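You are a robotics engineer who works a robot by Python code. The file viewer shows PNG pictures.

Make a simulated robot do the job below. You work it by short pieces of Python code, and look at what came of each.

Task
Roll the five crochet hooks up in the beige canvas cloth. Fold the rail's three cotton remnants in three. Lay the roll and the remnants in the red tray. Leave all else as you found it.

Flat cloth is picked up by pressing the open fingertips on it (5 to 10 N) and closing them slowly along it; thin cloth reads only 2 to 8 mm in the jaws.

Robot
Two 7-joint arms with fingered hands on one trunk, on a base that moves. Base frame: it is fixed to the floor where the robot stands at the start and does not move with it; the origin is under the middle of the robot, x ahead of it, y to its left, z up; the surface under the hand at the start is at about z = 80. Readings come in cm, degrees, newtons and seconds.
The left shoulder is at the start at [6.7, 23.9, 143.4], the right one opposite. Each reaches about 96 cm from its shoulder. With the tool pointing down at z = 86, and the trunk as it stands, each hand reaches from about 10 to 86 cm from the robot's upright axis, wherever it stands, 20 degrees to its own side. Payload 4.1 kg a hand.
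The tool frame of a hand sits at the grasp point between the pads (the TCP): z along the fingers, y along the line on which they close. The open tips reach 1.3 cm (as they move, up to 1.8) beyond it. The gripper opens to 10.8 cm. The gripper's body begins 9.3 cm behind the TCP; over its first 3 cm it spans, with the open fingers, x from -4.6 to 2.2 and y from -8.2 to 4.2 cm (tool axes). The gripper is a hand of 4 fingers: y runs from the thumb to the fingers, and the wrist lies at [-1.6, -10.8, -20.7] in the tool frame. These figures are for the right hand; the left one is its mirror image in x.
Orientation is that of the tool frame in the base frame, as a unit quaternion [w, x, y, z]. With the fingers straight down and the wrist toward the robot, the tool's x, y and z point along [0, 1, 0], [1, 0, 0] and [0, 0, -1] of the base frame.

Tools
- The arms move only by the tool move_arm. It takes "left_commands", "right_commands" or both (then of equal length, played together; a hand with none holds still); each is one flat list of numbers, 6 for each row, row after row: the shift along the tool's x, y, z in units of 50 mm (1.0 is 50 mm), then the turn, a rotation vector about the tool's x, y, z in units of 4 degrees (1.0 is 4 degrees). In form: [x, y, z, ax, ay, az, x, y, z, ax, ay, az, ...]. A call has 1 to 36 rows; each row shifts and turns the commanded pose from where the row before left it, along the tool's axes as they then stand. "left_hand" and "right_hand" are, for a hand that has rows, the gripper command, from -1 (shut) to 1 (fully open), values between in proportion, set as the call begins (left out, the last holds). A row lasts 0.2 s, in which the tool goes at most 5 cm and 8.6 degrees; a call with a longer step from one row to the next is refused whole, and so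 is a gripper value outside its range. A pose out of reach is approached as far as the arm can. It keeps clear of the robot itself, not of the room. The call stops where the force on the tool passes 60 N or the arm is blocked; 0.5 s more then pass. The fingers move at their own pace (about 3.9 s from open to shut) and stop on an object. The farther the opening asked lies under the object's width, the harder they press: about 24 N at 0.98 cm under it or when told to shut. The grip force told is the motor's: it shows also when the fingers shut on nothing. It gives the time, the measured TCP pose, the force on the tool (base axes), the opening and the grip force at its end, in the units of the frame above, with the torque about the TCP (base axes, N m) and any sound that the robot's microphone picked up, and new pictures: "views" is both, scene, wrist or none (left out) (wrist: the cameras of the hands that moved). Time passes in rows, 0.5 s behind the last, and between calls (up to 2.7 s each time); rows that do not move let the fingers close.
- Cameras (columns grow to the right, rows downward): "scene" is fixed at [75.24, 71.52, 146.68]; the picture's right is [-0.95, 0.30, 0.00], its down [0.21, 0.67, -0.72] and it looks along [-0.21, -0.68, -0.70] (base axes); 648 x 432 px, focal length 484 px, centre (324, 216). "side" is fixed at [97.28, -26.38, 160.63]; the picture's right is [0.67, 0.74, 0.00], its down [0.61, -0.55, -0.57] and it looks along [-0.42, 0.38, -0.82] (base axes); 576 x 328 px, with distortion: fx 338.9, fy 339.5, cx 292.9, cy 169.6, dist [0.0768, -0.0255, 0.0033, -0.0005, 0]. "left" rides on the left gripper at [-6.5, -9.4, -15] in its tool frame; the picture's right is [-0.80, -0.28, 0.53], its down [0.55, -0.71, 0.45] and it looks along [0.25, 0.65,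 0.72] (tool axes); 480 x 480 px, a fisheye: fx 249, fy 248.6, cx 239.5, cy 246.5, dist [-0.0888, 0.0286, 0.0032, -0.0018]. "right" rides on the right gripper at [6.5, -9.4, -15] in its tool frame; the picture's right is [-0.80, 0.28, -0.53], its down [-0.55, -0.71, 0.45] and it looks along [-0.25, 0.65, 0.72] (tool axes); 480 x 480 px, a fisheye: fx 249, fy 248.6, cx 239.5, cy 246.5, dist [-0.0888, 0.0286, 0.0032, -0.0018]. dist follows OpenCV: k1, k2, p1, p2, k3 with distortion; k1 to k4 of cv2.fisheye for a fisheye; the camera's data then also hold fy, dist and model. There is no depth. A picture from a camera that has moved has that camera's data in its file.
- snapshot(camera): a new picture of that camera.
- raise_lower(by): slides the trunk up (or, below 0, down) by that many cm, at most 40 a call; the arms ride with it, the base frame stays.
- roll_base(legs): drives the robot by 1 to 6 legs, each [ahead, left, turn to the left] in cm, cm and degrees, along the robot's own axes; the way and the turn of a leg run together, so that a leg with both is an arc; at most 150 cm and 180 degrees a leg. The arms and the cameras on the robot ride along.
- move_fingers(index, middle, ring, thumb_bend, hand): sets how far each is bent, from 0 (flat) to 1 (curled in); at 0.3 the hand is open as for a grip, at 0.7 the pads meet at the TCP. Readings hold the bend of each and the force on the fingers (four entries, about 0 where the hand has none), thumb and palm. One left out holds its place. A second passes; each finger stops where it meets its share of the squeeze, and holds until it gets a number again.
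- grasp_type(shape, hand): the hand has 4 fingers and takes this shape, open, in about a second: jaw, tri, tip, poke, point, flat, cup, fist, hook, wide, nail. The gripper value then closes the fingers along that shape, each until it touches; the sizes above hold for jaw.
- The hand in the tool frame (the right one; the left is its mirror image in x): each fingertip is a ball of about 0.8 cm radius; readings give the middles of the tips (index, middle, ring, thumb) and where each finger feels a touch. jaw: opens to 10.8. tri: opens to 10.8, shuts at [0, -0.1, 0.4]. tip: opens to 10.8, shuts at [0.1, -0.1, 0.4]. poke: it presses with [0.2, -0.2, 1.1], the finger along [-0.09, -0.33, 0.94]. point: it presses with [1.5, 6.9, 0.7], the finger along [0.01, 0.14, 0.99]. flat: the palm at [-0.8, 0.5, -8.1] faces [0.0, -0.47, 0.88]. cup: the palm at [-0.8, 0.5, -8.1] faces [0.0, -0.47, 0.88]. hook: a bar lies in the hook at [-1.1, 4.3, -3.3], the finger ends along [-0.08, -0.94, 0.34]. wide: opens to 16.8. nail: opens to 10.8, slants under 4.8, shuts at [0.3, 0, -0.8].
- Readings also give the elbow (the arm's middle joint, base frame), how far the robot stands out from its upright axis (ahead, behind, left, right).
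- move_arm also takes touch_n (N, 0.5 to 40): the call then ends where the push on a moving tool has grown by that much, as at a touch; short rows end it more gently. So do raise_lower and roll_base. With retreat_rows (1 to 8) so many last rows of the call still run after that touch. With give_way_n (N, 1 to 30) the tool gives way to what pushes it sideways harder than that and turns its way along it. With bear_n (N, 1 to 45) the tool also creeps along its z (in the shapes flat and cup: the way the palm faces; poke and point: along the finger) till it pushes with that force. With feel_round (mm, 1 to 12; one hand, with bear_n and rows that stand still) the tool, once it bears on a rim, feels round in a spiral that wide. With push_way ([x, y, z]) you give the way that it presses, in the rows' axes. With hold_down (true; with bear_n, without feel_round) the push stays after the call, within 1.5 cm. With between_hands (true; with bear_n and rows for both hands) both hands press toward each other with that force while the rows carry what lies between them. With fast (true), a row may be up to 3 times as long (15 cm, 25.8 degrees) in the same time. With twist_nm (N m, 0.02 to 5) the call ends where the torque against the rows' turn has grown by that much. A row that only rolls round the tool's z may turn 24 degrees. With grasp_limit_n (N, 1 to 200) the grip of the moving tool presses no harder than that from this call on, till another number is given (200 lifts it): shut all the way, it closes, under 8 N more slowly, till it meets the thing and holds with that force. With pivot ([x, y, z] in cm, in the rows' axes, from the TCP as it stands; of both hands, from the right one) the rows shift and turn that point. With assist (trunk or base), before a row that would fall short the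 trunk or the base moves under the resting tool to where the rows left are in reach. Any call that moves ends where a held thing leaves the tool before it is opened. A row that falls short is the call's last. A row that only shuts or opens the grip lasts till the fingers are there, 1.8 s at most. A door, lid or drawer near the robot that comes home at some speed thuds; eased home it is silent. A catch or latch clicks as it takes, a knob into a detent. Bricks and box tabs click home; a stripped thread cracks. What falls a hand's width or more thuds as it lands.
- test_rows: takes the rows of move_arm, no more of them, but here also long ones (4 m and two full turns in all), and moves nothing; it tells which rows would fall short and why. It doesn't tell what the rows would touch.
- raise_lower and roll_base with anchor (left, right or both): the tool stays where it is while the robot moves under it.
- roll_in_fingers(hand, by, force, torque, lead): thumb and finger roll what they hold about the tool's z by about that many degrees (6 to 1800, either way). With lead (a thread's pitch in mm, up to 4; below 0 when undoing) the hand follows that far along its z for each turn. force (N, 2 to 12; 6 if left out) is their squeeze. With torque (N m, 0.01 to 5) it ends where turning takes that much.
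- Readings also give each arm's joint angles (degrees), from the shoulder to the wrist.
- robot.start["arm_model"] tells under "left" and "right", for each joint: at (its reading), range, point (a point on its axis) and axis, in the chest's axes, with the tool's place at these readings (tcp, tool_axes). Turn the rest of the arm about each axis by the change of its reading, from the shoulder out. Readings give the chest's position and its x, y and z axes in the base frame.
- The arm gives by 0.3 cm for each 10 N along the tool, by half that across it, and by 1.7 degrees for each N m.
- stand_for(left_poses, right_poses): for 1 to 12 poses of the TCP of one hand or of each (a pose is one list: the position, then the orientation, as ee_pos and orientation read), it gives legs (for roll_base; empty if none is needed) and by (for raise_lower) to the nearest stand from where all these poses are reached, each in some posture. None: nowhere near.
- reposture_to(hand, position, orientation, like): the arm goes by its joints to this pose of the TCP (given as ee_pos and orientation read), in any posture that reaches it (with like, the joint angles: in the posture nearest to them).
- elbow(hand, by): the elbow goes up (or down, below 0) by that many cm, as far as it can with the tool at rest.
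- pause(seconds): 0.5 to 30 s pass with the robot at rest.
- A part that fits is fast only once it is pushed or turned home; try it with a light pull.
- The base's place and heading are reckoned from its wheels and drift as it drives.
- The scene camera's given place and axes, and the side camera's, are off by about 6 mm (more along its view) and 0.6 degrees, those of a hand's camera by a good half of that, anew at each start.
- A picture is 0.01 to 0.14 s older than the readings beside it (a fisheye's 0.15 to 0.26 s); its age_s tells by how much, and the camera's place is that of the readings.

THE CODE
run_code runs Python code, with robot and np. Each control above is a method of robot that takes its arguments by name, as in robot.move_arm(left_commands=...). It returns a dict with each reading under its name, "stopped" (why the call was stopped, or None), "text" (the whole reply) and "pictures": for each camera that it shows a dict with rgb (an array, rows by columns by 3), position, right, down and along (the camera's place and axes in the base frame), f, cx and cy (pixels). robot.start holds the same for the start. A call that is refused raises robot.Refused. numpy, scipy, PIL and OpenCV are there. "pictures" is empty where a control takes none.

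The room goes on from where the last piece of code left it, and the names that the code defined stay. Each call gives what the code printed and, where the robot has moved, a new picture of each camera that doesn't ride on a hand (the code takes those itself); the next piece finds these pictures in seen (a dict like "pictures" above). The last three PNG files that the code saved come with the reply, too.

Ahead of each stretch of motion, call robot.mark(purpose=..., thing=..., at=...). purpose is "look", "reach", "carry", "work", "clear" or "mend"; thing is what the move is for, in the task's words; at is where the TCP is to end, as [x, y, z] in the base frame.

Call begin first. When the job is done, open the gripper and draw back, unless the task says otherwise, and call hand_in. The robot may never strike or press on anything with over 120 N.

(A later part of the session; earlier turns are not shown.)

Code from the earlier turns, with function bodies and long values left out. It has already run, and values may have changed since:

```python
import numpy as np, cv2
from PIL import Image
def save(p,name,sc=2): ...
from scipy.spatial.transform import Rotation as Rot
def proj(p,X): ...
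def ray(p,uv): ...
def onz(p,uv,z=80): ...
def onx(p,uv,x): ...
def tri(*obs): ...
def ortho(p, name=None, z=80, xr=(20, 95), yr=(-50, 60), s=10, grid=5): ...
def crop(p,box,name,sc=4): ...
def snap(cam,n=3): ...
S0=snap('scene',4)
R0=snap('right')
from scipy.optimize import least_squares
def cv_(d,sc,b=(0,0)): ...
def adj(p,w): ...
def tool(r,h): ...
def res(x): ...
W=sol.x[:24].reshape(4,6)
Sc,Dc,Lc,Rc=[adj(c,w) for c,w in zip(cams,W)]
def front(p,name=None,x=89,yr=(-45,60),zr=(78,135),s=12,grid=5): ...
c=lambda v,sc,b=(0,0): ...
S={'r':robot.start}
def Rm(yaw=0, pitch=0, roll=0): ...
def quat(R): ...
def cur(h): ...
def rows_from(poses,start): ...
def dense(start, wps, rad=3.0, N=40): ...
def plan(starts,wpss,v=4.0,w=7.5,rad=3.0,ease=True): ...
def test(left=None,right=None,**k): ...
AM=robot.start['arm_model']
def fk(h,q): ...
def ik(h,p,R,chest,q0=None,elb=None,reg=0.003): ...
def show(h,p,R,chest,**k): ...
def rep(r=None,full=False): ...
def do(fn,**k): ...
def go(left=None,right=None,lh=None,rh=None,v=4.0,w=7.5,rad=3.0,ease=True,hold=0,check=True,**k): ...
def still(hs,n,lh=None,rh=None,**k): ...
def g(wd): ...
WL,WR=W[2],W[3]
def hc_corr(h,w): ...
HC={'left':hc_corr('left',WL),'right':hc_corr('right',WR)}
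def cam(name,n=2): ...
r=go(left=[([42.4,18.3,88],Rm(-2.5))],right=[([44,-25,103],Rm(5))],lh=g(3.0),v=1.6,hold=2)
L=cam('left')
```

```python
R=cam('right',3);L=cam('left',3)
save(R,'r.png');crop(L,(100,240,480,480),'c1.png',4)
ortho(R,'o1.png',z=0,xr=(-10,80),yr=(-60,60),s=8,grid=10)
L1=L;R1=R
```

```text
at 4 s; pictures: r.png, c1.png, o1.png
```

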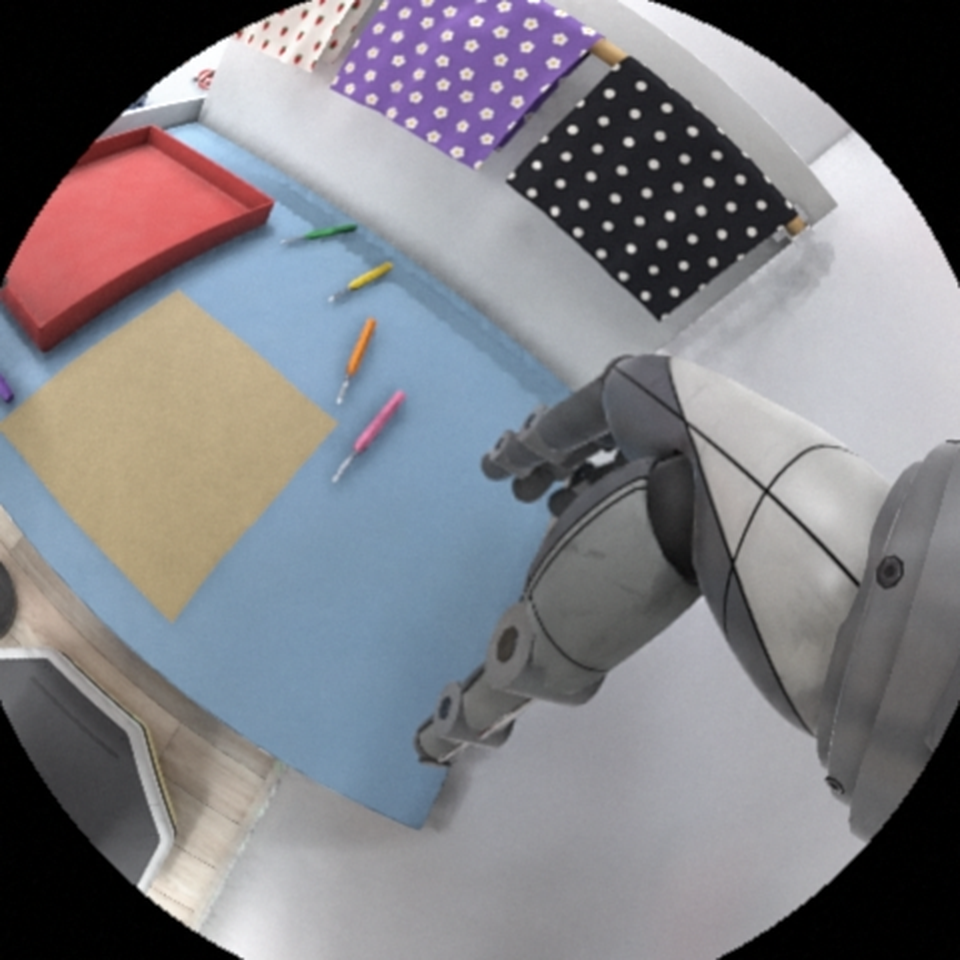

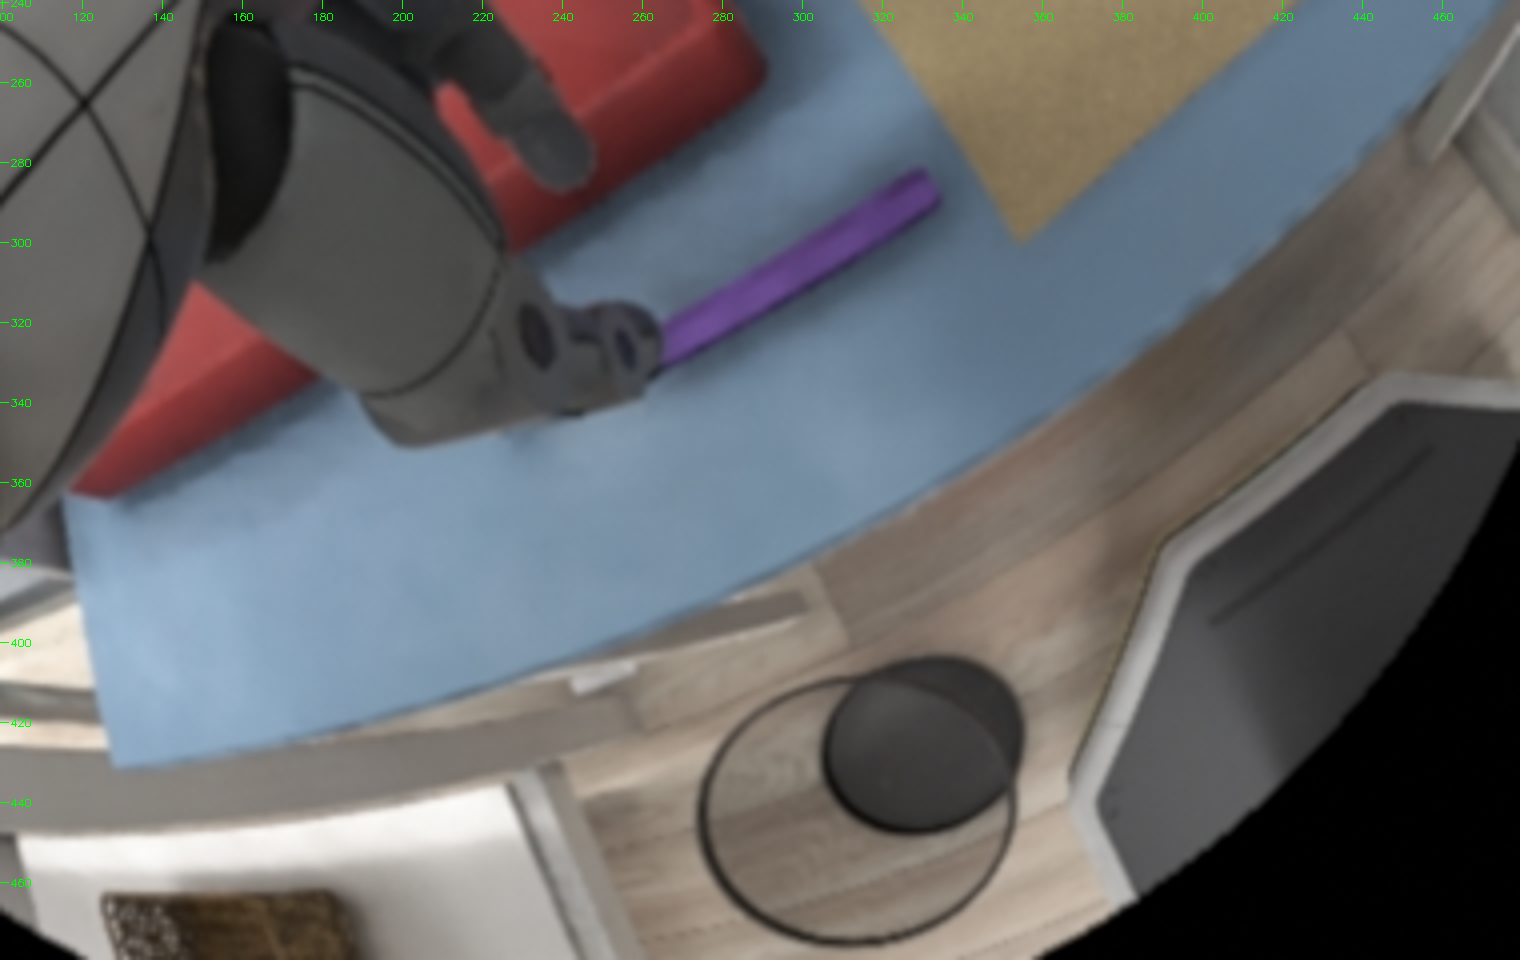

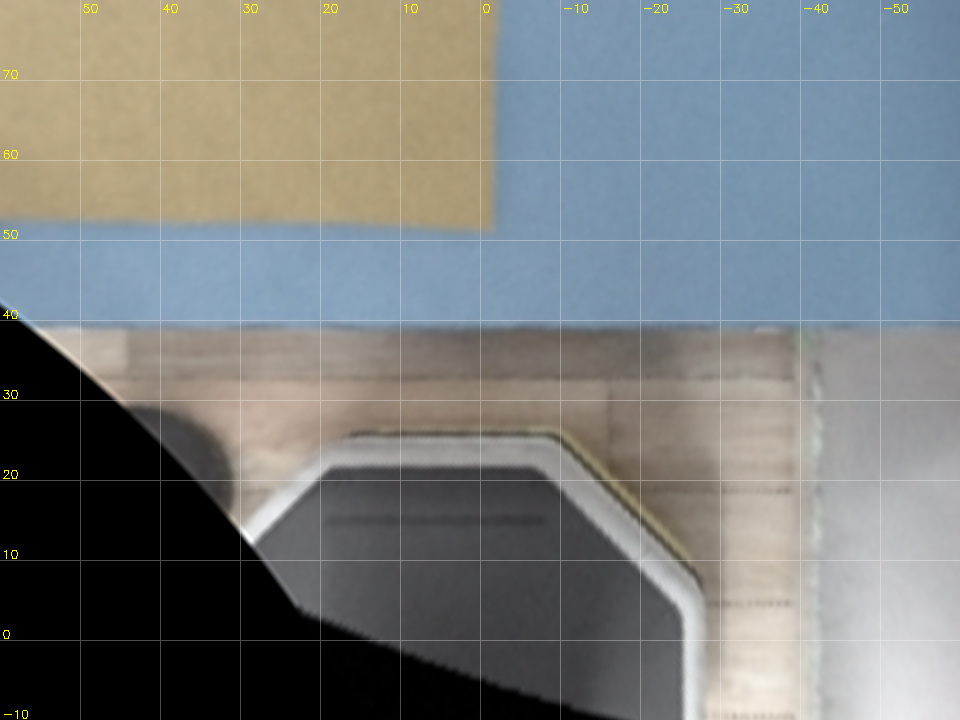

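```python
r=go(left=[([42.5,18.3,82.6],Rm(-2.5))],v=2.5)
r=go(left=[([42.5,18.3,80.9],Rm(-2.5))],v=0.3,ease=False,touch_n=5)
rep(full=True)
```

```text
t 7.4 stopped: stopped in row 6 (left hand): the force on the tool changed by as much as was asked; the commanded pose now lies on the row's line, as far along as the tool got | base [0.01, -0.19, 0.0] chest [0.24, -0.02, 143.34] out [52.0, 29.0, 38.0, 38.0]
  left [42.53 18.34 81.38] F [0.5, 1.3, -0.2] w 2.9 gf 0.0 ff [0.0, 0.0, 0.1, 0.0, 0.1, 0.1] elb [-0.1, 30.9, 106.2] q [-14.0, 13.2, -31.5, 103.0, -15.8, -52.0, 34.5]
     tips [[44.73, 18.22, 80.96], [42.19, 19.34, 86.46], [41.85, 21.04, 87.34], [40.17, 18.52, 81.11]] tool [[-0.03, 2.2, 0.43], [0.98, -0.37, -5.08], [2.67, -0.78, -5.96], [0.08, -2.37, 0.26]] [0.59, 0.93, 0.95, 0.6]
  right [ 43.87 -25.01 103.09] F [1.6, -0.9, -0.3] w 10.78 gf 0.0 ff [0.0, 0.0, 0.0, 0.0, 0.0, 0.1] elb [4.6, -31.0, 105.7] q [-7.7, 11.9, -15.1, 137.6, 1.7, -90.5, 13.3]
     tips [[49.93, -23.64, 102.7], [50.15, -25.49, 102.67], [50.27, -27.3, 103.17], [37.83, -26.27, 102.88]] tool [[0.86, 6.15, 0.4], [-1.0, 6.22, 0.44], [-2.82, 6.19, -0.05], [-0.75, -6.12, 0.2]] [0.3, 0.3, 0.3, 0.3]
at 7 s; pictures: scene, side
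```

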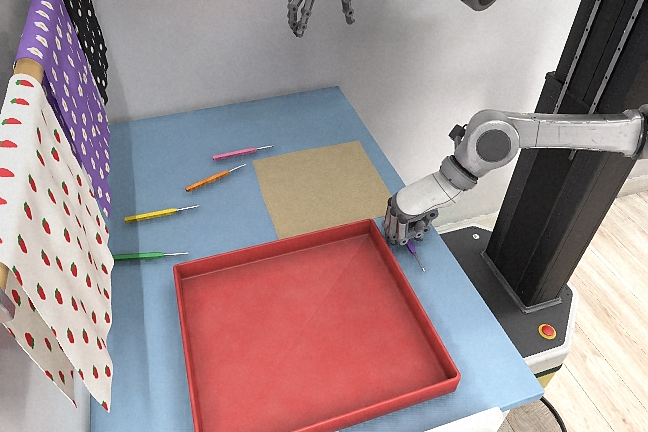

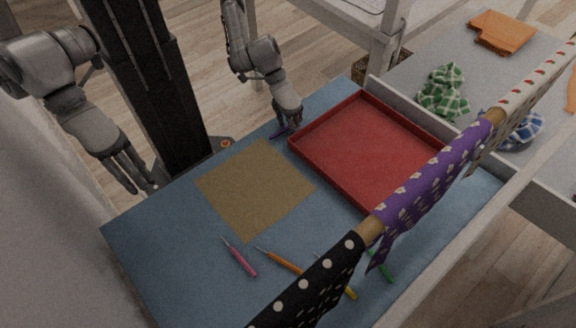

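```python
print(S['r']['text'][:600])
r=still(['left'],1,lh=-1,grasp_limit_n=10);rep(full=True)
if 0.7<r['left_grip_width']<1.7:
    robot.mark(purpose='carry',thing='purple crochet hook',at=[47,-0.7,81.6])
    r=go(left=[([42.5,18.0,86],Rm(-2.5)),([44,5,86.5],Rm(-1)),([47,-0.7,84.5],Rm(0))],v=3.5)
    rep()
L=cam('left');save(L,'l.png');ortho(L,'o1.png',z=cur('left')[0][2]-0.6,xr=(35,60),yr=(-16,14),s=30,grid=1)
```

```text
clock: 7.4
left_ee_pos: [42.53, 18.34, 81.38]
left_orientation: [0.001, 0.722, 0.692, 0.001]
left_wrist_force: [0.5, 1.3, -0.2]
left_ft_torque: [-0.26, 0.17, -0.16]
left_grip_width: 2.9
left_grip_force: 0.0
left_shape: tip
left_bend: [0.59, 0.93, 0.95, 0.6]
left_finger forces: [0.0, 0.0, 0.1, 0.0, 0.1, 0.1]
left_fingertips: [[-0.03, 2.2, 0.43], [0.98, -0.37, -5.08], [2.67, -0.78, -5.96], [0.08, -2.37, 0.26]]
left_joint angles: [-14.0, 13.2, -31.5, 103.0, -15.8, -52.0, 34.5]
left_elbow: [-0.1, 30.9, 106.2]
right_ee_pos: [43.87, -25.01, 103.09]
right_orientation: [0.003, 0.677, 0.736, -0.001]
ri
   > left_touch: [[-0.1, 0.63, 0.59], -, -, [-0.06, -0.6, 0.5]]
t 9.1 stopped: None | base [0.01, -0.19, 0.0] chest [0.21, -0.02, 143.35] out [52.0, 29.0, 38.0, 38.0]
  left [42.51 18.33 81.39] F [0.6, 1.0, 0.0] w 0.84 gf 9.6 ff [8.0, 0.0, 0.0, 0.1, 8.1, 0.0] elb [-0.2, 30.9, 106.2] q [-14.0, 13.1, -31.5, 102.9, -15.9, -51.9, 34.6]
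     tips [[43.58, 18.16, 80.97], [42.11, 19.33, 86.86], [41.97, 21.09, 87.73], [41.41, 18.2, 81.08]] tool [[-0.12, 1.07, 0.42], [0.98, -0.43, -5.47], [2.73, -0.64, -6.34], [-0.18, -1.09, 0.31]] [0.68, 0.96, 0.98, 0.67]
  right [ 43.84 -25.01 103.1 ] F [2.0, -0.9, 0.0] w 10.78 gf 0.1 ff [0.0, 0.0, 0.0, 0.0, 0.0, 0.1] elb [4.6, -31.1, 105.7] q [-7.7, 11.9, -15.1, 137.6, 1.6, -90.5, 13.2]
     tips [[49.9, -23.64, 102.73], [50.12, -25.49, 102.7], [50.24, -27.3, 103.2], [37.81, -26.27, 102.87]] tool [[0.86, 6.15, 0.4], [-1.0, 6.22, 0.44], [-2.82, 6.19, -0.05], [-0.75, -6.12, 0.2]] [0.3, 0.3, 0.3, 0.3]
   > left_touch: [[-0.13, 0.53, 0.5], -, -, [-0.07, -0.61, 0.52]]
t 12.0 stopped: None | base [0.01, -0.19, 0.0] chest [0.28, -0.09, 143.33] out [52.0, 29.0, 33.0, 38.0]
  left [46.96 -0.74 84.44] F [0.0, 3.0, -0.4] w 0.88 gf 9.9 ff [8.2, 0.0, 0.1, 0.0, 8.0, 0.0] elb [13.3, 25.7, 105.5] q [6.6, 6.7, -56.0, 91.1, -23.4, -70.1, 63.4]
  right [ 43.84 -25.06 103.08] F [1.4, -1.7, 0.0] w 10.78 gf 0.0 ff [0.1, 0.0, 0.0, 0.0, 0.0, 0.0] elb [4.6, -31.1, 105.7] q [-7.8, 11.9, -15.1, 137.7, 1.6, -90.5, 13.2]
at 12 s; pictures: scene, side, l.png, o1.png
```

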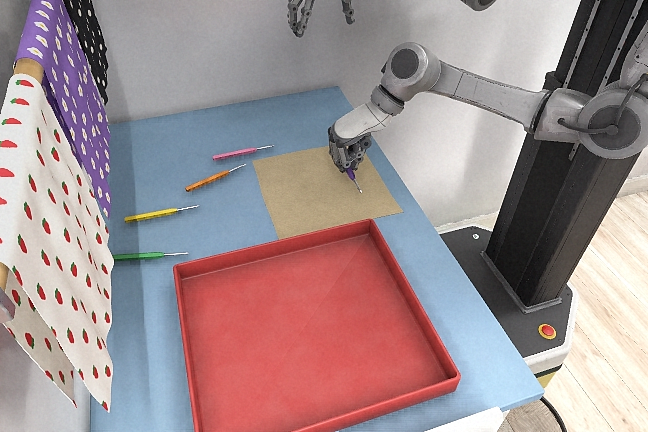

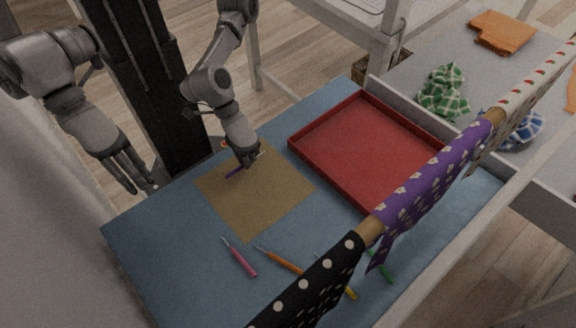

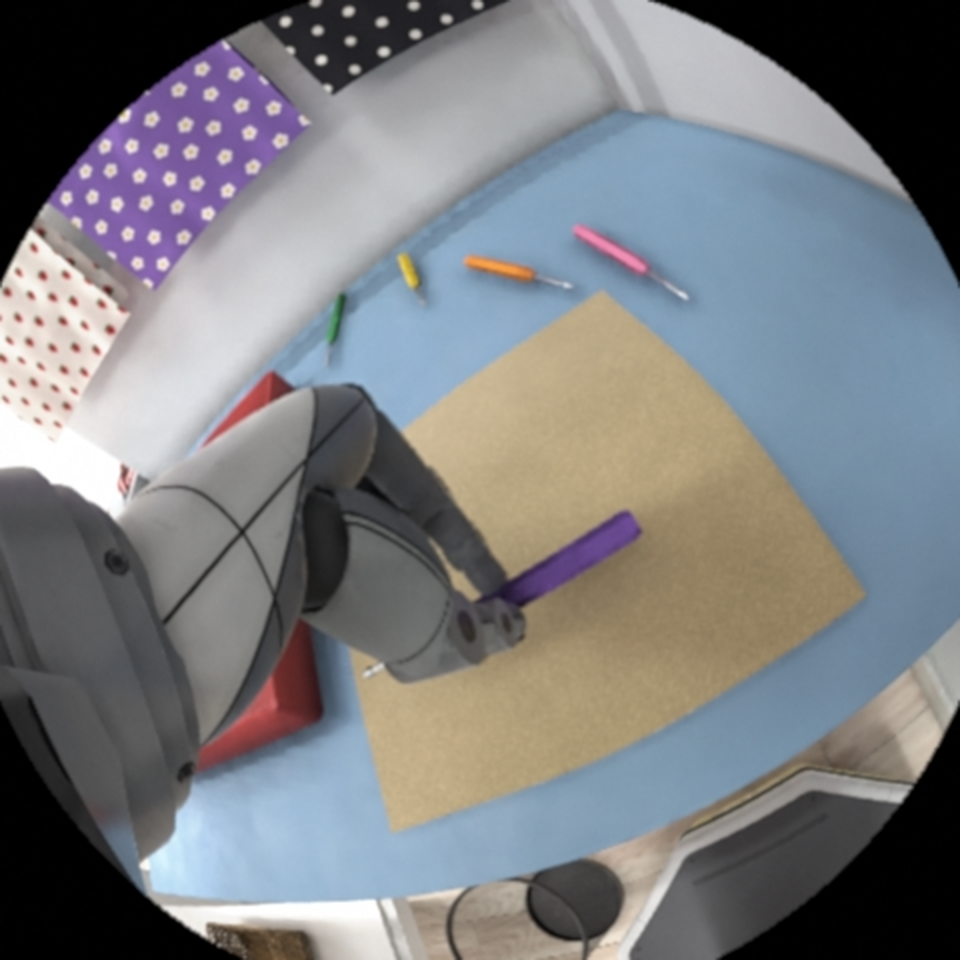

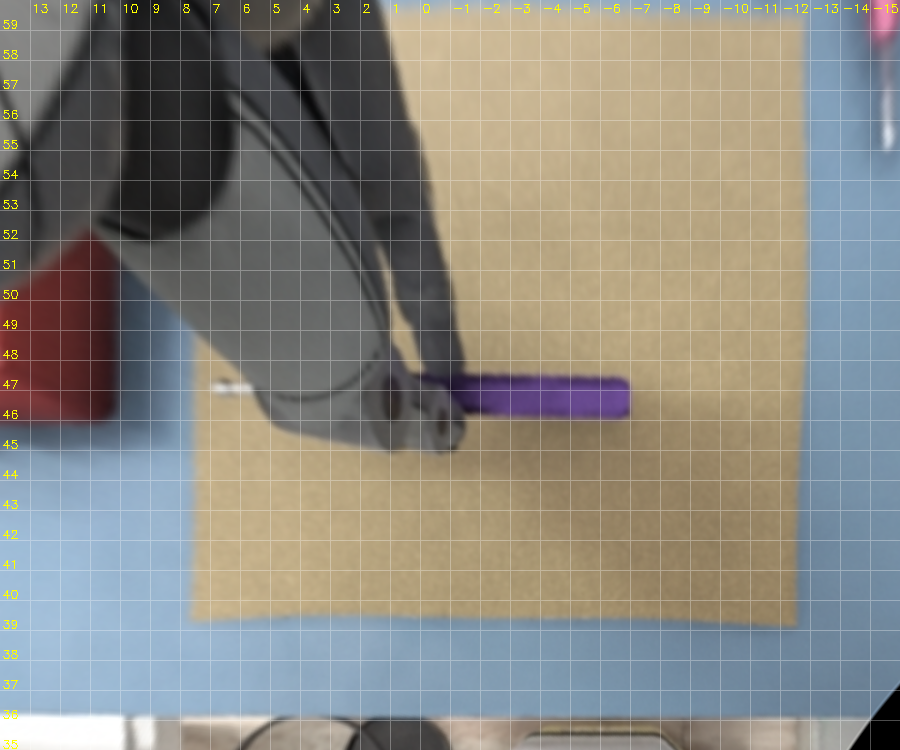

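```python
r=go(left=[([47,-0.7,81.65],Rm(0))],v=1.5)
r=still(['left'],1,lh=g(2.8))
def tilt(R,a): # lean about the closing line so that the wrist goes to tool -x (left hand)
    return R*Rot.from_euler('y',a,degrees=True)
Rp=tilt(Rm(-88.2),20); print(Rp.apply([0,0,1]))
robot.mark(purpose='reach',thing='pink crochet hook',at=[66.3,-17,81.3])
r=go(left=[([47,-0.7,87],Rm(0)),([56,-6,97],tilt(Rm(-60),15))],v=3.5)
r=do('raise_lower',by=-10);rep()
print(test(left=[([66.3,-17,86],Rp),([66.3,-17,81.3],Rp)])['text'])
```

```text
> left_touch: [[-0.13, 0.59, 0.47], -, -, [-0.08, -0.56, 0.52]]
[ 0.34185138  0.01074311 -0.93969262]
t 18.9 stopped: None | base [0.01, -0.19, 0.0] chest [0.35, -0.07, 133.37] out [61.0, 29.0, 38.0, 38.0]
  left [56.03 -6.11 87.04] F [-0.1, 0.1, 1.6] w 2.97 gf 0.1 ff [0.0, 0.0, 0.0, 0.0, 0.0, 0.1] elb [31.6, 31.5, 104.3] q [35.5, 19.4, -65.4, 101.8, 15.6, -63.7, 16.2]
  right [ 43.84 -25.06  93.16] F [2.6, -0.9, -0.7] w 10.78 gf 0.0 ff [0.1, 0.0, 0.1, 0.0, 0.1, 0.0] elb [4.5, -31.1, 95.7] q [-7.9, 12.0, -15.1, 137.9, 1.6, -90.5, 13.3]
every row is in reach
left fingertips at the last pose, as now bent (base frame): [[66.4, -19.1, 80.9], [65.3, -16.6, 86.4], [66.7, -16.3, 87.9], [66.3, -14.7, 81.1]]
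at 19 s; pictures: scene, side
```

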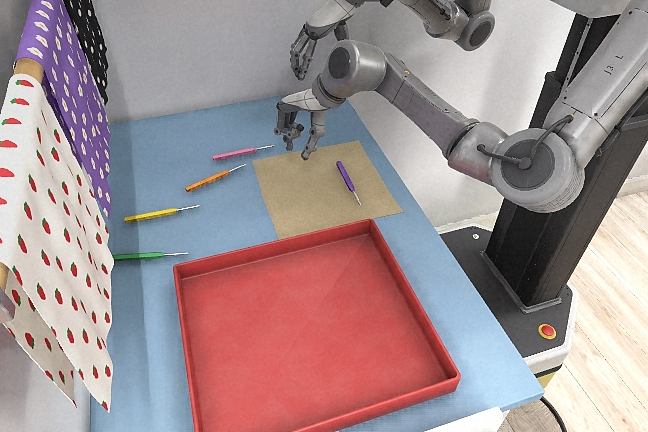

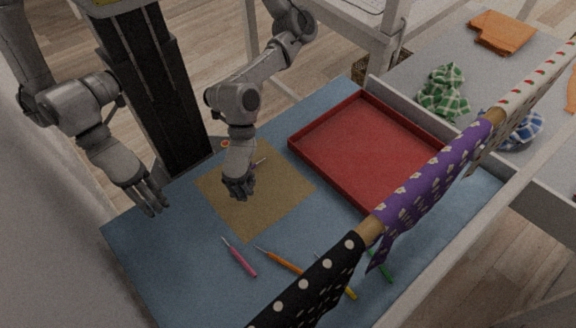

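```python
r=go(left=[([66.3,-17,85],Rp)],v=3.5);rep()
L=cam('left');save(L,'l.png');ortho(L,'o1.png',z=80.7,xr=(40,85),yr=(-25,10),s=22,grid=1)
print(test(left=[([60,-8,87],tilt(Rm(-60),20)),([48.5,-1.7,85],tilt(Rm(0),20)),([48.5,-1.7,82],tilt(Rm(0),20))])['text'])
```

```text
t 21.1 stopped: None | base [0.01, -0.19, 0.0] chest [0.43, -0.14, 133.36] out [69.0, 29.0, 31.0, 38.0]
  left [ 66.24 -17.07  84.96] F [-0.1, 1.7, -1.3] w 2.97 gf 0.0 ff [0.0, 0.0, 0.0, 0.0, 0.1, 0.0] elb [40.5, 20.7, 112.7] q [56.7, 7.9, -74.2, 67.4, 50.4, -37.5, -21.0]
  right [ 43.86 -25.1   93.09] F [2.2, -0.9, -0.8] w 10.78 gf 0.1 ff [0.1, 0.1, 0.1, 0.0, 0.1, 0.1] elb [4.5, -31.1, 95.7] q [-7.9, 12.0, -15.1, 137.9, 1.6, -90.5, 13.3]
every row is in reach
left fingertips at the last pose, as now bent (base frame): [[50.6, -1.4, 81.6], [48.1, -2.5, 87.1], [47.8, -1.1, 88.6], [46.2, -1.4, 81.8]]
at 21 s; pictures: scene, side, l.png, o1.png
```

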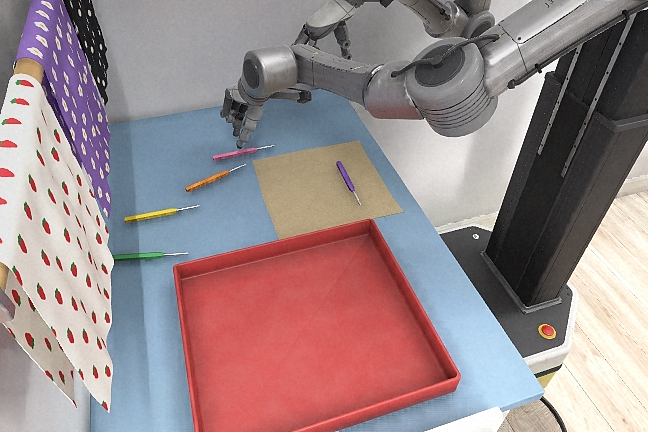

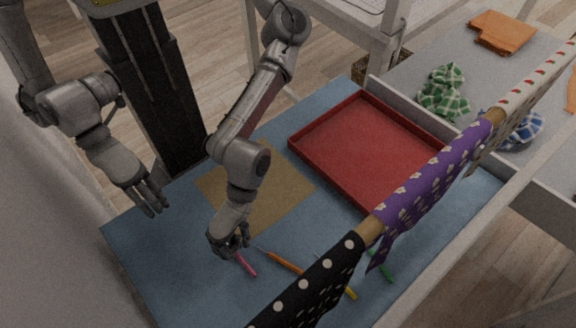

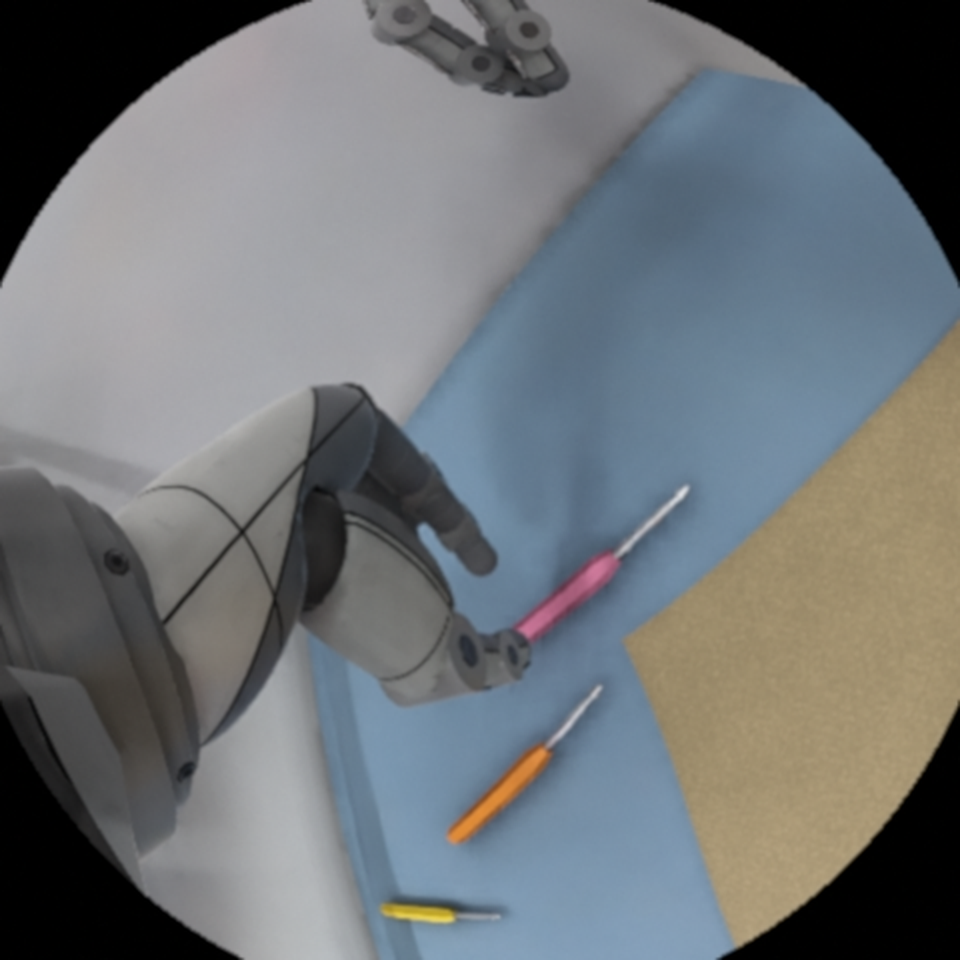

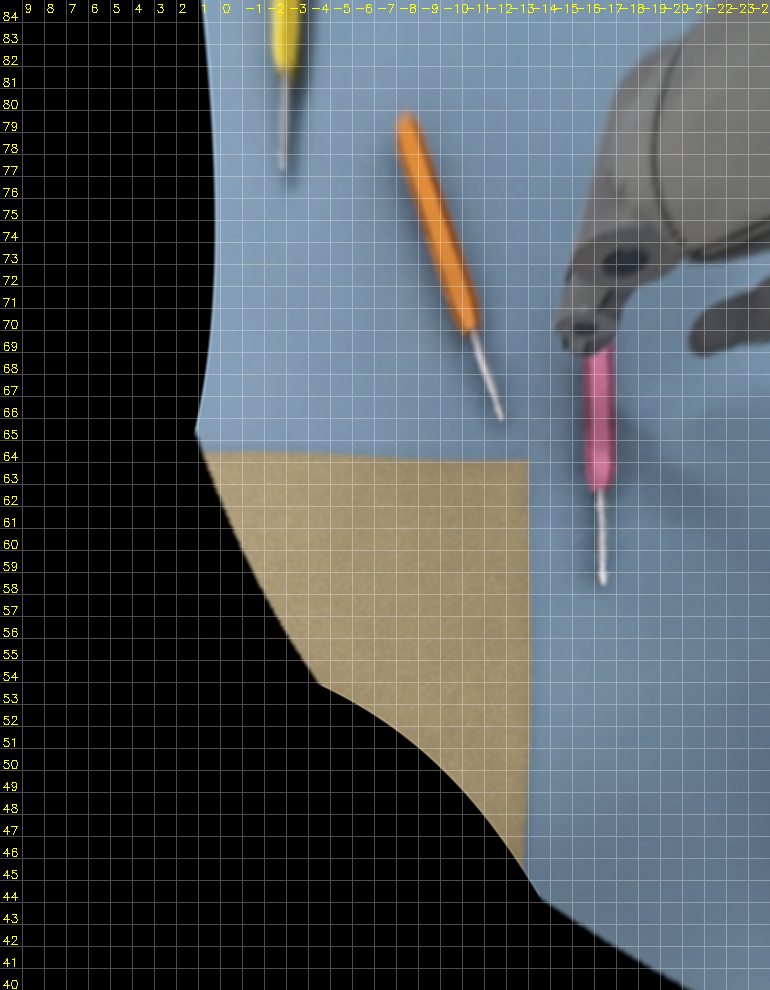

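```python
def hookview(z=80.85):
    L=cam('left');save(L,'l.png');ortho(L,'o1.png',z=z,xr=(38,60),yr=(-16,14),s=30,grid=1);return L
def pick(p,R,name,via,dest,Rd):
    r=go(left=[(p,R)],v=1.5)
    r=still(['left'],1,lh=-1,grasp_limit_n=10);rep()
    if not 0.6<r['left_grip_width']<1.7: print('no grip');return
    robot.mark(purpose='carry',thing=name,at=list(dest))
    r=go(left=via+[(np.array(dest)+[0,0,3],Rd),(dest,Rd)],v=3.5);rep()
Rd=tilt(Rm(0),20)
pick([66.3,-17.15,81.4],Rp,'pink crochet hook',[([65.5,-16.5,86],Rp)],[48.6,-1.7,82.8],Rd)
L=hookview(82.1)
print(onz(L,c((0,0),1),80))
```

```text
> left_touch: [[-0.21, 0.18, 0.63], -, -, [-0.15, -0.95, 0.65]]
t 24.8 stopped: None | base [0.01, -0.19, 0.0] chest [0.41, -0.13, 133.36] out [69.0, 29.0, 31.0, 38.0]
  left [ 66.29 -17.08  81.49] F [1.7, 2.6, -0.2] w 0.9 gf 10.1 ff [6.9, 0.1, 0.1, 0.0, 6.8, 0.0] elb [39.5, 19.1, 111.7] q [55.4, 5.1, -75.4, 60.8, 52.2, -33.5, -24.9]
  right [ 43.86 -25.08  93.1 ] F [2.3, -0.7, -0.6] w 10.78 gf 0.0 ff [0.0, 0.0, 0.0, 0.0, 0.0, 0.1] elb [4.5, -31.1, 95.7] q [-7.9, 11.9, -15.1, 137.8, 1.6, -90.5, 13.3]
   > stopped in row 11 (left hand): the held thing left the tool; the commanded pose is now the measured one
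t 27.4 stopped: stopped in row 11 (left hand): the held thing left the tool; the commanded pose is now the measured one | base [0.01, -0.19, 0.0] chest [0.29, -0.11, 133.35] out [58.0, 29.0, 31.0, 38.0]
  left [53.51 -5.83 85.77] F [0.4, 1.4, -1.1] w 0.0 gf 2.2 ff [0.1, 0.0, 0.0, 0.0, 0.0, 0.0] elb [25.6, 23.3, 99.5] q [26.4, 5.3, -63.5, 94.3, -13.4, -84.7, 39.4]
  right [ 43.85 -25.07  93.1 ] F [2.9, -0.3, -0.6] w 10.78 gf 0.1 ff [0.1, 0.1, 0.0, 0.1, 0.0, 0.0] elb [4.6, -31.1, 95.7] q [-7.8, 12.0, -15.1, 137.7, 1.6, -90.5, 13.3]
[21.56179792 -1.77877949 80.        ]
at 27 s; pictures: scene, side, l.png, o1.png
```

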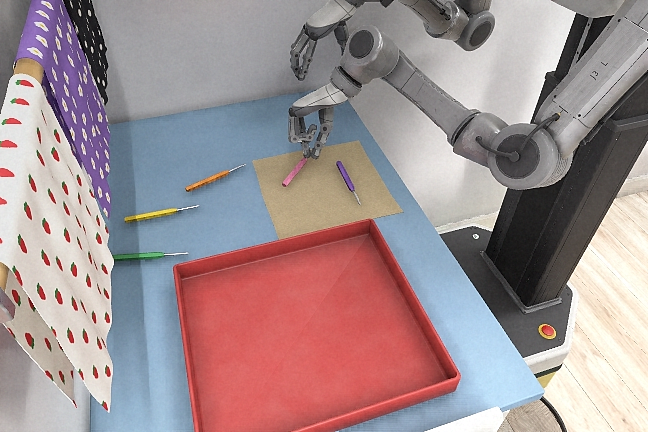

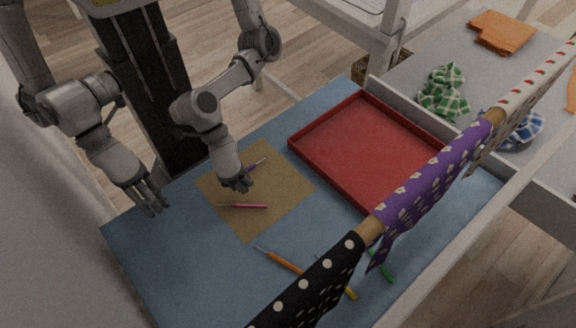

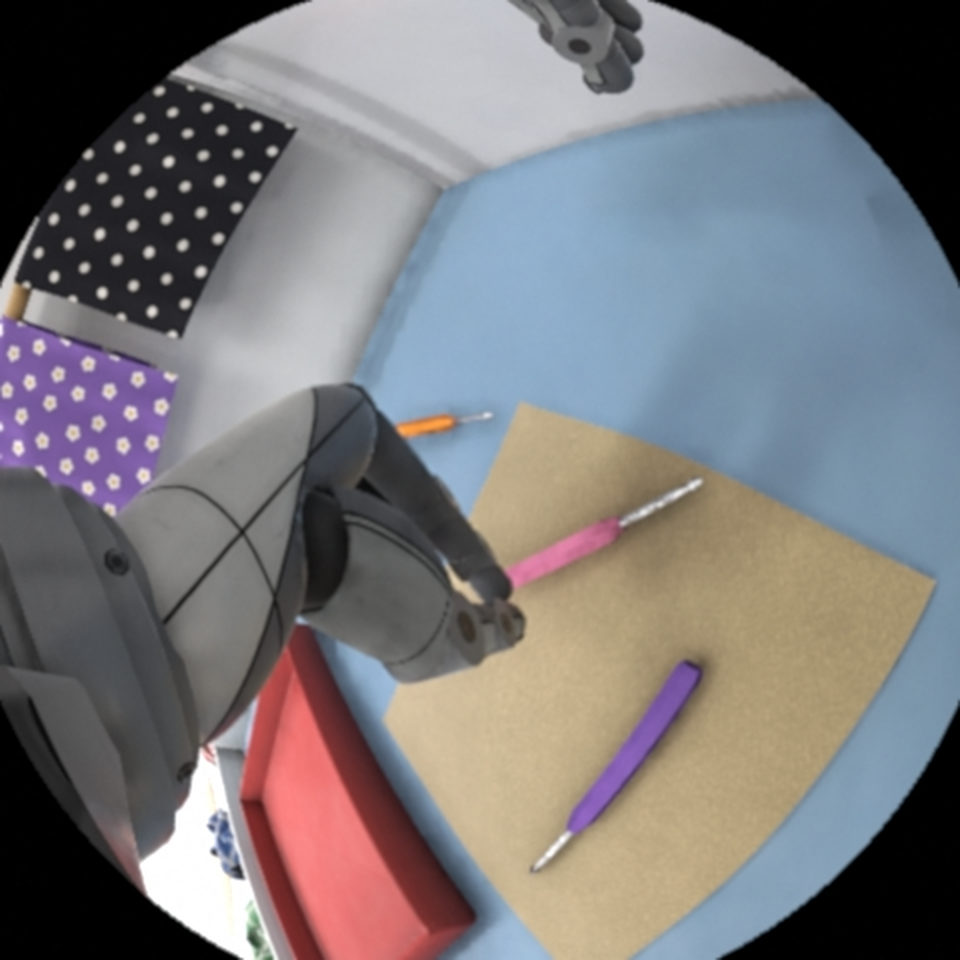

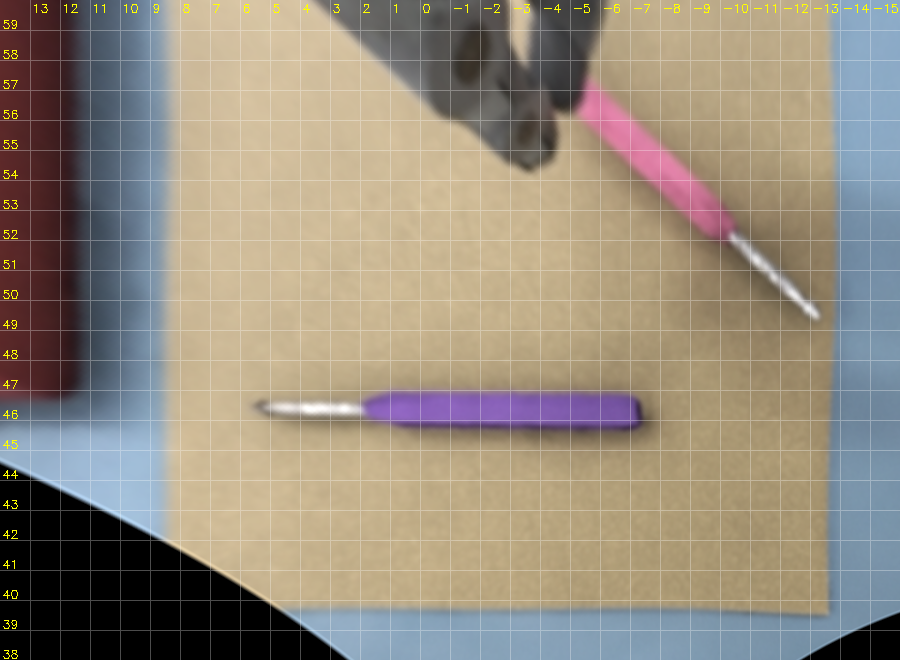

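```python
L=cam('left',3);Sx=cam('scene',3);Dx=cam('side',4);Rx=cam('right',3)
ims=[ortho(p,None,z=80.85,xr=(38,68),yr=(-18,14),s=20,grid=2) for p in(L,Sx,Dx,Rx)]
Image.fromarray(np.vstack([np.hstack(ims[:2]),np.hstack(ims[2:])])).save('o1.png')
# index tip in the earlier hover picture
p0=np.array([42.35,18.29,87.98]);R0_=Rot.from_quat([0.722,0.692,-0.001,-0.002])
tip=p0+R0_.apply([-0.03,2.2,0.43])
raw=adj(L1,-np.r_[R0_.apply(HC['left'][0]),R0_.apply(HC['left'][1])])
print('corr',proj(L1,tip),'raw',proj(raw,tip))
crop(L1,(200,240,290,350),'c1.png',8)
```

```text
corr [240.16684545 278.17068118] raw [236.71910932 274.75751166]
at 27 s; pictures: o1.png, c1.png
```

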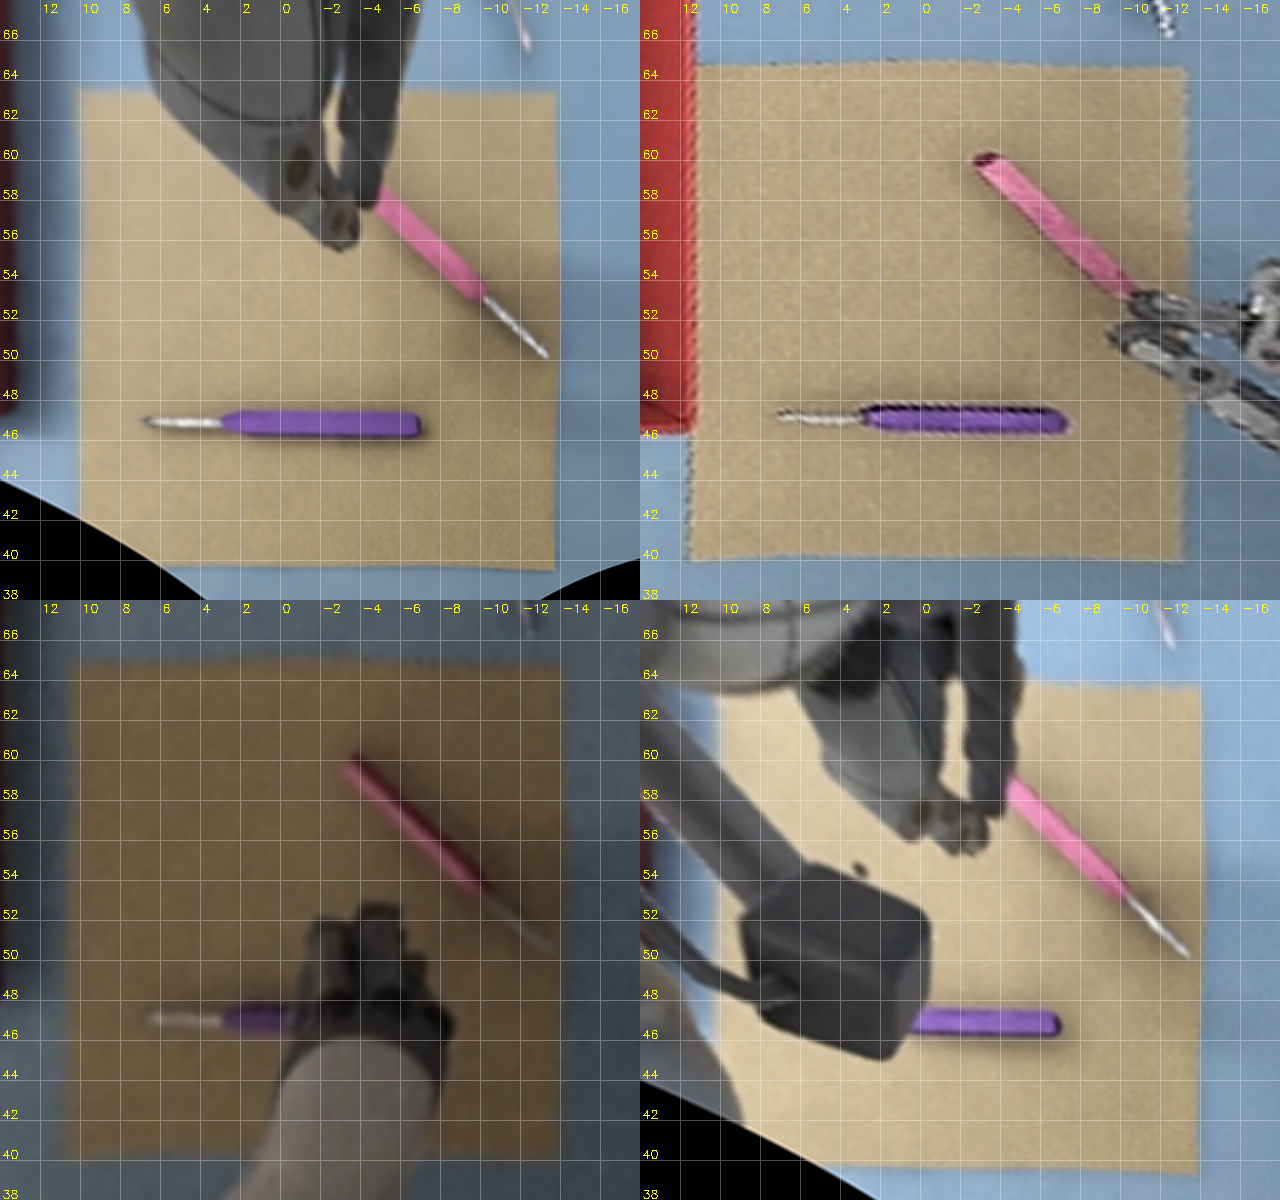

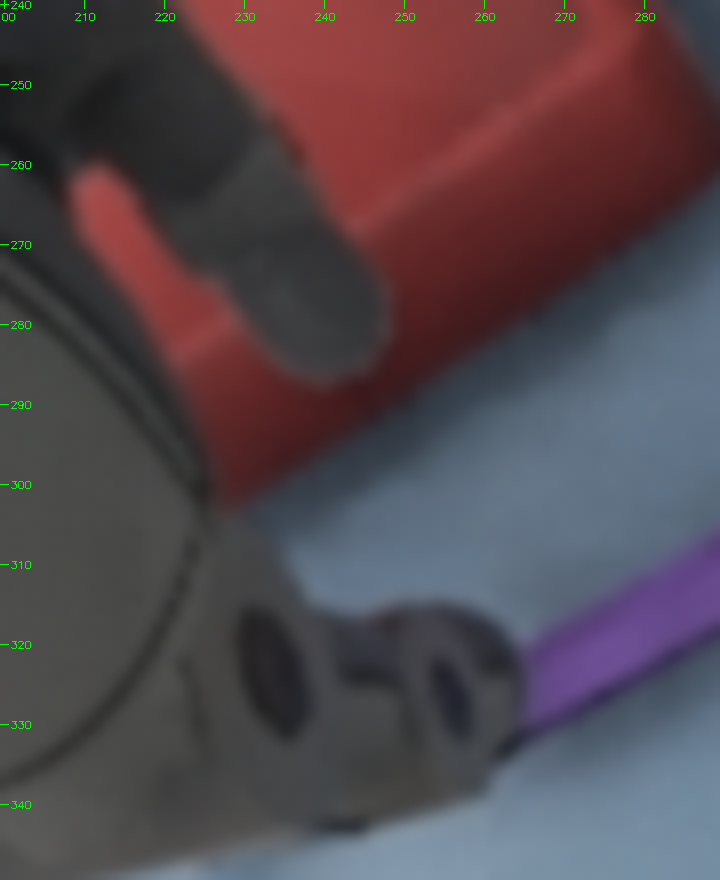

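```python
robot.mark(purpose='mend',thing='pink crochet hook',at=[56.1,-7.25,80.8])
do('grasp_type',shape='nail',hand='left')
Rp=Rm(-44.6)
r=go(left=[([56.1,-7.25,84],Rp)],lh=g(2.4),v=0.6,w=2.2,hold=4);rep(full=True)
L=cam('left');crop(L,(150,200,350,400),'c1.png',4)
```

```text
t 32.2 stopped: None | base [0.01, -0.19, 0.0] chest [0.35, -0.08, 133.35] out [62.0, 29.0, 35.0, 38.0]
  left [56.07 -7.28 83.95] F [1.5, 1.9, -0.2] w 2.4 gf 0.0 ff [0.0, 0.0, 0.1, 0.0, 0.0, 0.0] elb [28.2, 28.1, 101.2] q [29.4, 12.9, -55.9, 94.8, 17.9, -63.3, 23.1]
     tips [[57.39, -8.81, 84.8], [56.43, -6.37, 89.08], [57.34, -4.77, 89.77], [54.62, -5.9, 84.89]] tool [[-0.17, 2.02, -0.84], [0.88, -0.37, -5.14], [2.65, -0.84, -5.84], [-0.04, -2.0, -0.94]] [0.7, 0.93, 0.95, 0.29]
  right [ 43.86 -25.06  93.09] F [2.8, -0.8, -0.2] w 10.78 gf 0.1 ff [0.0, 0.0, 0.0, 0.0, 0.1, 0.0] elb [4.5, -31.1, 95.7] q [-7.8, 12.0, -15.1, 137.8, 1.6, -90.5, 13.3]
     tips [[49.92, -23.69, 92.72], [50.14, -25.54, 92.69], [50.26, -27.35, 93.19], [37.83, -26.32, 92.86]] tool [[0.86, 6.15, 0.4], [-1.0, 6.22, 0.44], [-2.82, 6.19, -0.05], [-0.75, -6.12, 0.2]] [0.3, 0.3, 0.3, 0.3]
at 32 s; pictures: scene, side, c1.png
```

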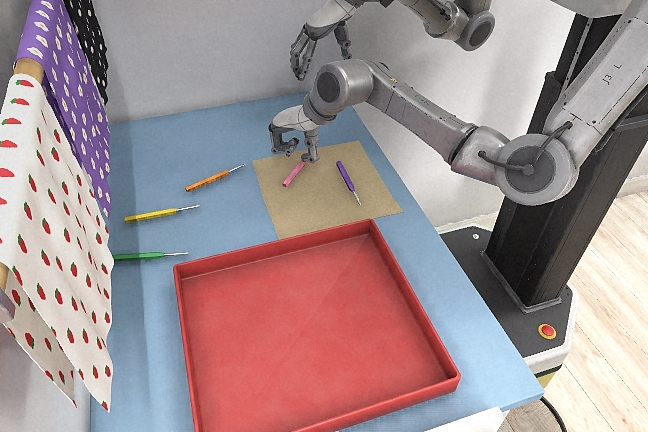

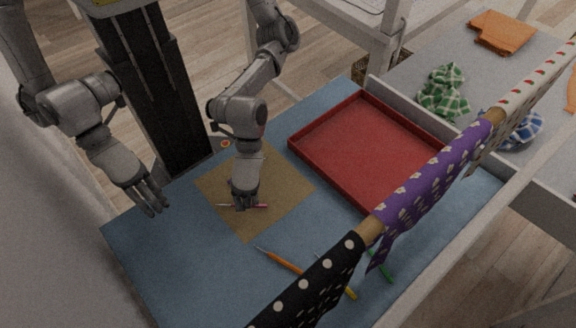

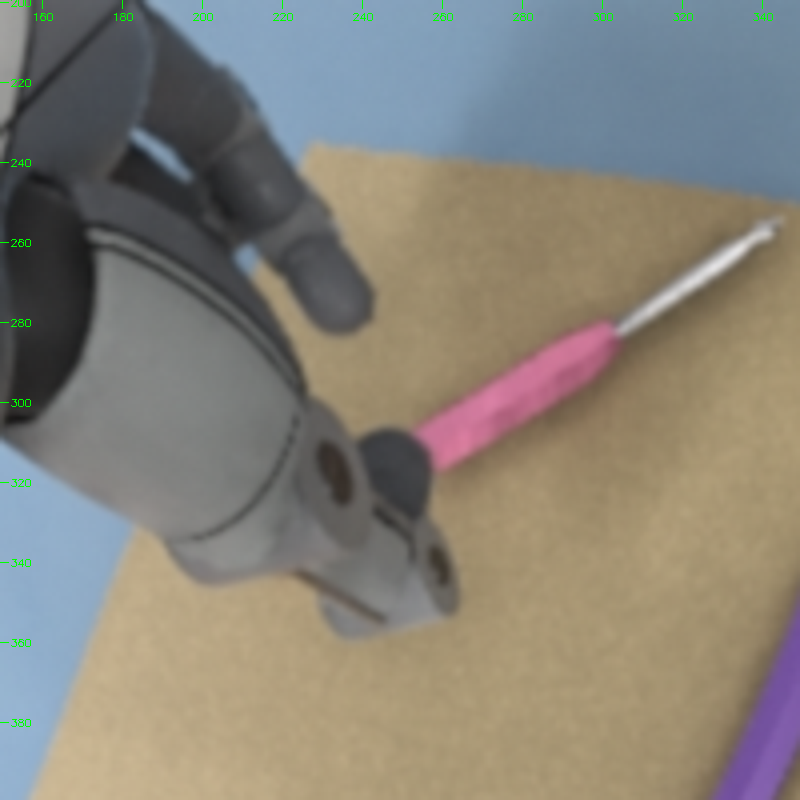

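```python
r=go(left=[([56.1,-7.25,81.3],Rp)],v=1.5)
r=go(left=[([56.1,-7.25,79.8],Rp)],v=0.25,ease=False,touch_n=5);rep(full=True)
r=still(['left'],1,lh=-1,grasp_limit_n=5);rep(full=True)
L=cam('left');save(L,'l.png')
```

```text
> left_touch: [[-0.56, 1.56, 0.03], -, -, -]
t 34.6 stopped: None | base [0.01, -0.19, 0.0] chest [0.28, -0.07, 133.37] out [62.0, 29.0, 35.0, 38.0]
  left [56.21 -7.21 80.09] F [0.8, 2.3, 4.2] w 2.46 gf 0.0 ff [0.7, 0.1, 0.1, 0.1, 0.0, 0.1] elb [27.3, 27.4, 100.6] q [28.0, 11.6, -57.1, 88.7, 15.9, -57.5, 22.1]
     tips [[57.38, -8.77, 80.9], [56.53, -6.33, 85.23], [57.43, -4.73, 85.94], [54.75, -5.84, 81.02]] tool [[-0.29, 1.93, -0.8], [0.88, -0.37, -5.14], [2.65, -0.84, -5.84], [-0.04, -2.0, -0.94]] [0.7, 0.93, 0.95, 0.3]
  right [ 43.82 -25.04  93.12] F [2.8, -0.8, -0.3] w 10.78 gf 0.1 ff [0.0, 0.0, 0.0, 0.0, 0.0, 0.0] elb [4.5, -31.1, 95.7] q [-7.8, 12.0, -15.1, 137.7, 1.6, -90.5, 13.3]
     tips [[49.88, -23.67, 92.75], [50.1, -25.52, 92.72], [50.22, -27.33, 93.22], [37.79, -26.3, 92.89]] tool [[0.86, 6.15, 0.4], [-1.0, 6.22, 0.44], [-2.82, 6.19, -0.05], [-0.75, -6.12, 0.2]] [0.3, 0.3, 0.3, 0.3]
   > left_touch: [[-0.37, 0.58, -0.8], -, -, [-0.17, -0.61, -0.84]]
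t 36.1 stopped: None | base [0.01, -0.19, 0.0] chest [0.29, -0.08, 133.35] out [62.0, 29.0, 35.0, 38.0]
  left [56.22 -7.17 80.  ] F [0.3, 2.5, 2.5] w 1.23 gf 5.5 ff [3.5, 0.1, 0.0, 0.1, 3.3, 0.0] elb [27.3, 27.5, 100.6] q [27.9, 11.7, -57.1, 88.6, 16.0, -57.4, 22.0]
     tips [[56.82, -8.24, 80.9], [56.55, -6.31, 85.57], [57.51, -4.6, 86.38], [55.19, -6.36, 81.02]] tool [[-0.34, 1.18, -0.9], [0.87, -0.35, -5.57], [2.77, -0.86, -6.37], [-0.14, -1.3, -1.03]] [0.73, 0.96, 0.98, 0.3]
  right [ 43.85 -25.05  93.11] F [2.8, -0.8, -0.2] w 10.78 gf 0.1 ff [0.0, 0.1, 0.0, 0.0, 0.1, 0.0] elb [4.6, -31.1, 95.7] q [-7.8, 12.0, -15.1, 137.7, 1.6, -90.5, 13.3]
     tips [[49.91, -23.68, 92.74], [50.13, -25.53, 92.71], [50.25, -27.34, 93.21], [37.82, -26.31, 92.88]] tool [[0.86, 6.15, 0.4], [-1.0, 6.22, 0.44], [-2.82, 6.19, -0.05], [-0.75, -6.12, 0.2]] [0.3, 0.3, 0.3, 0.3]
at 36 s; pictures: scene, side, l.png
```

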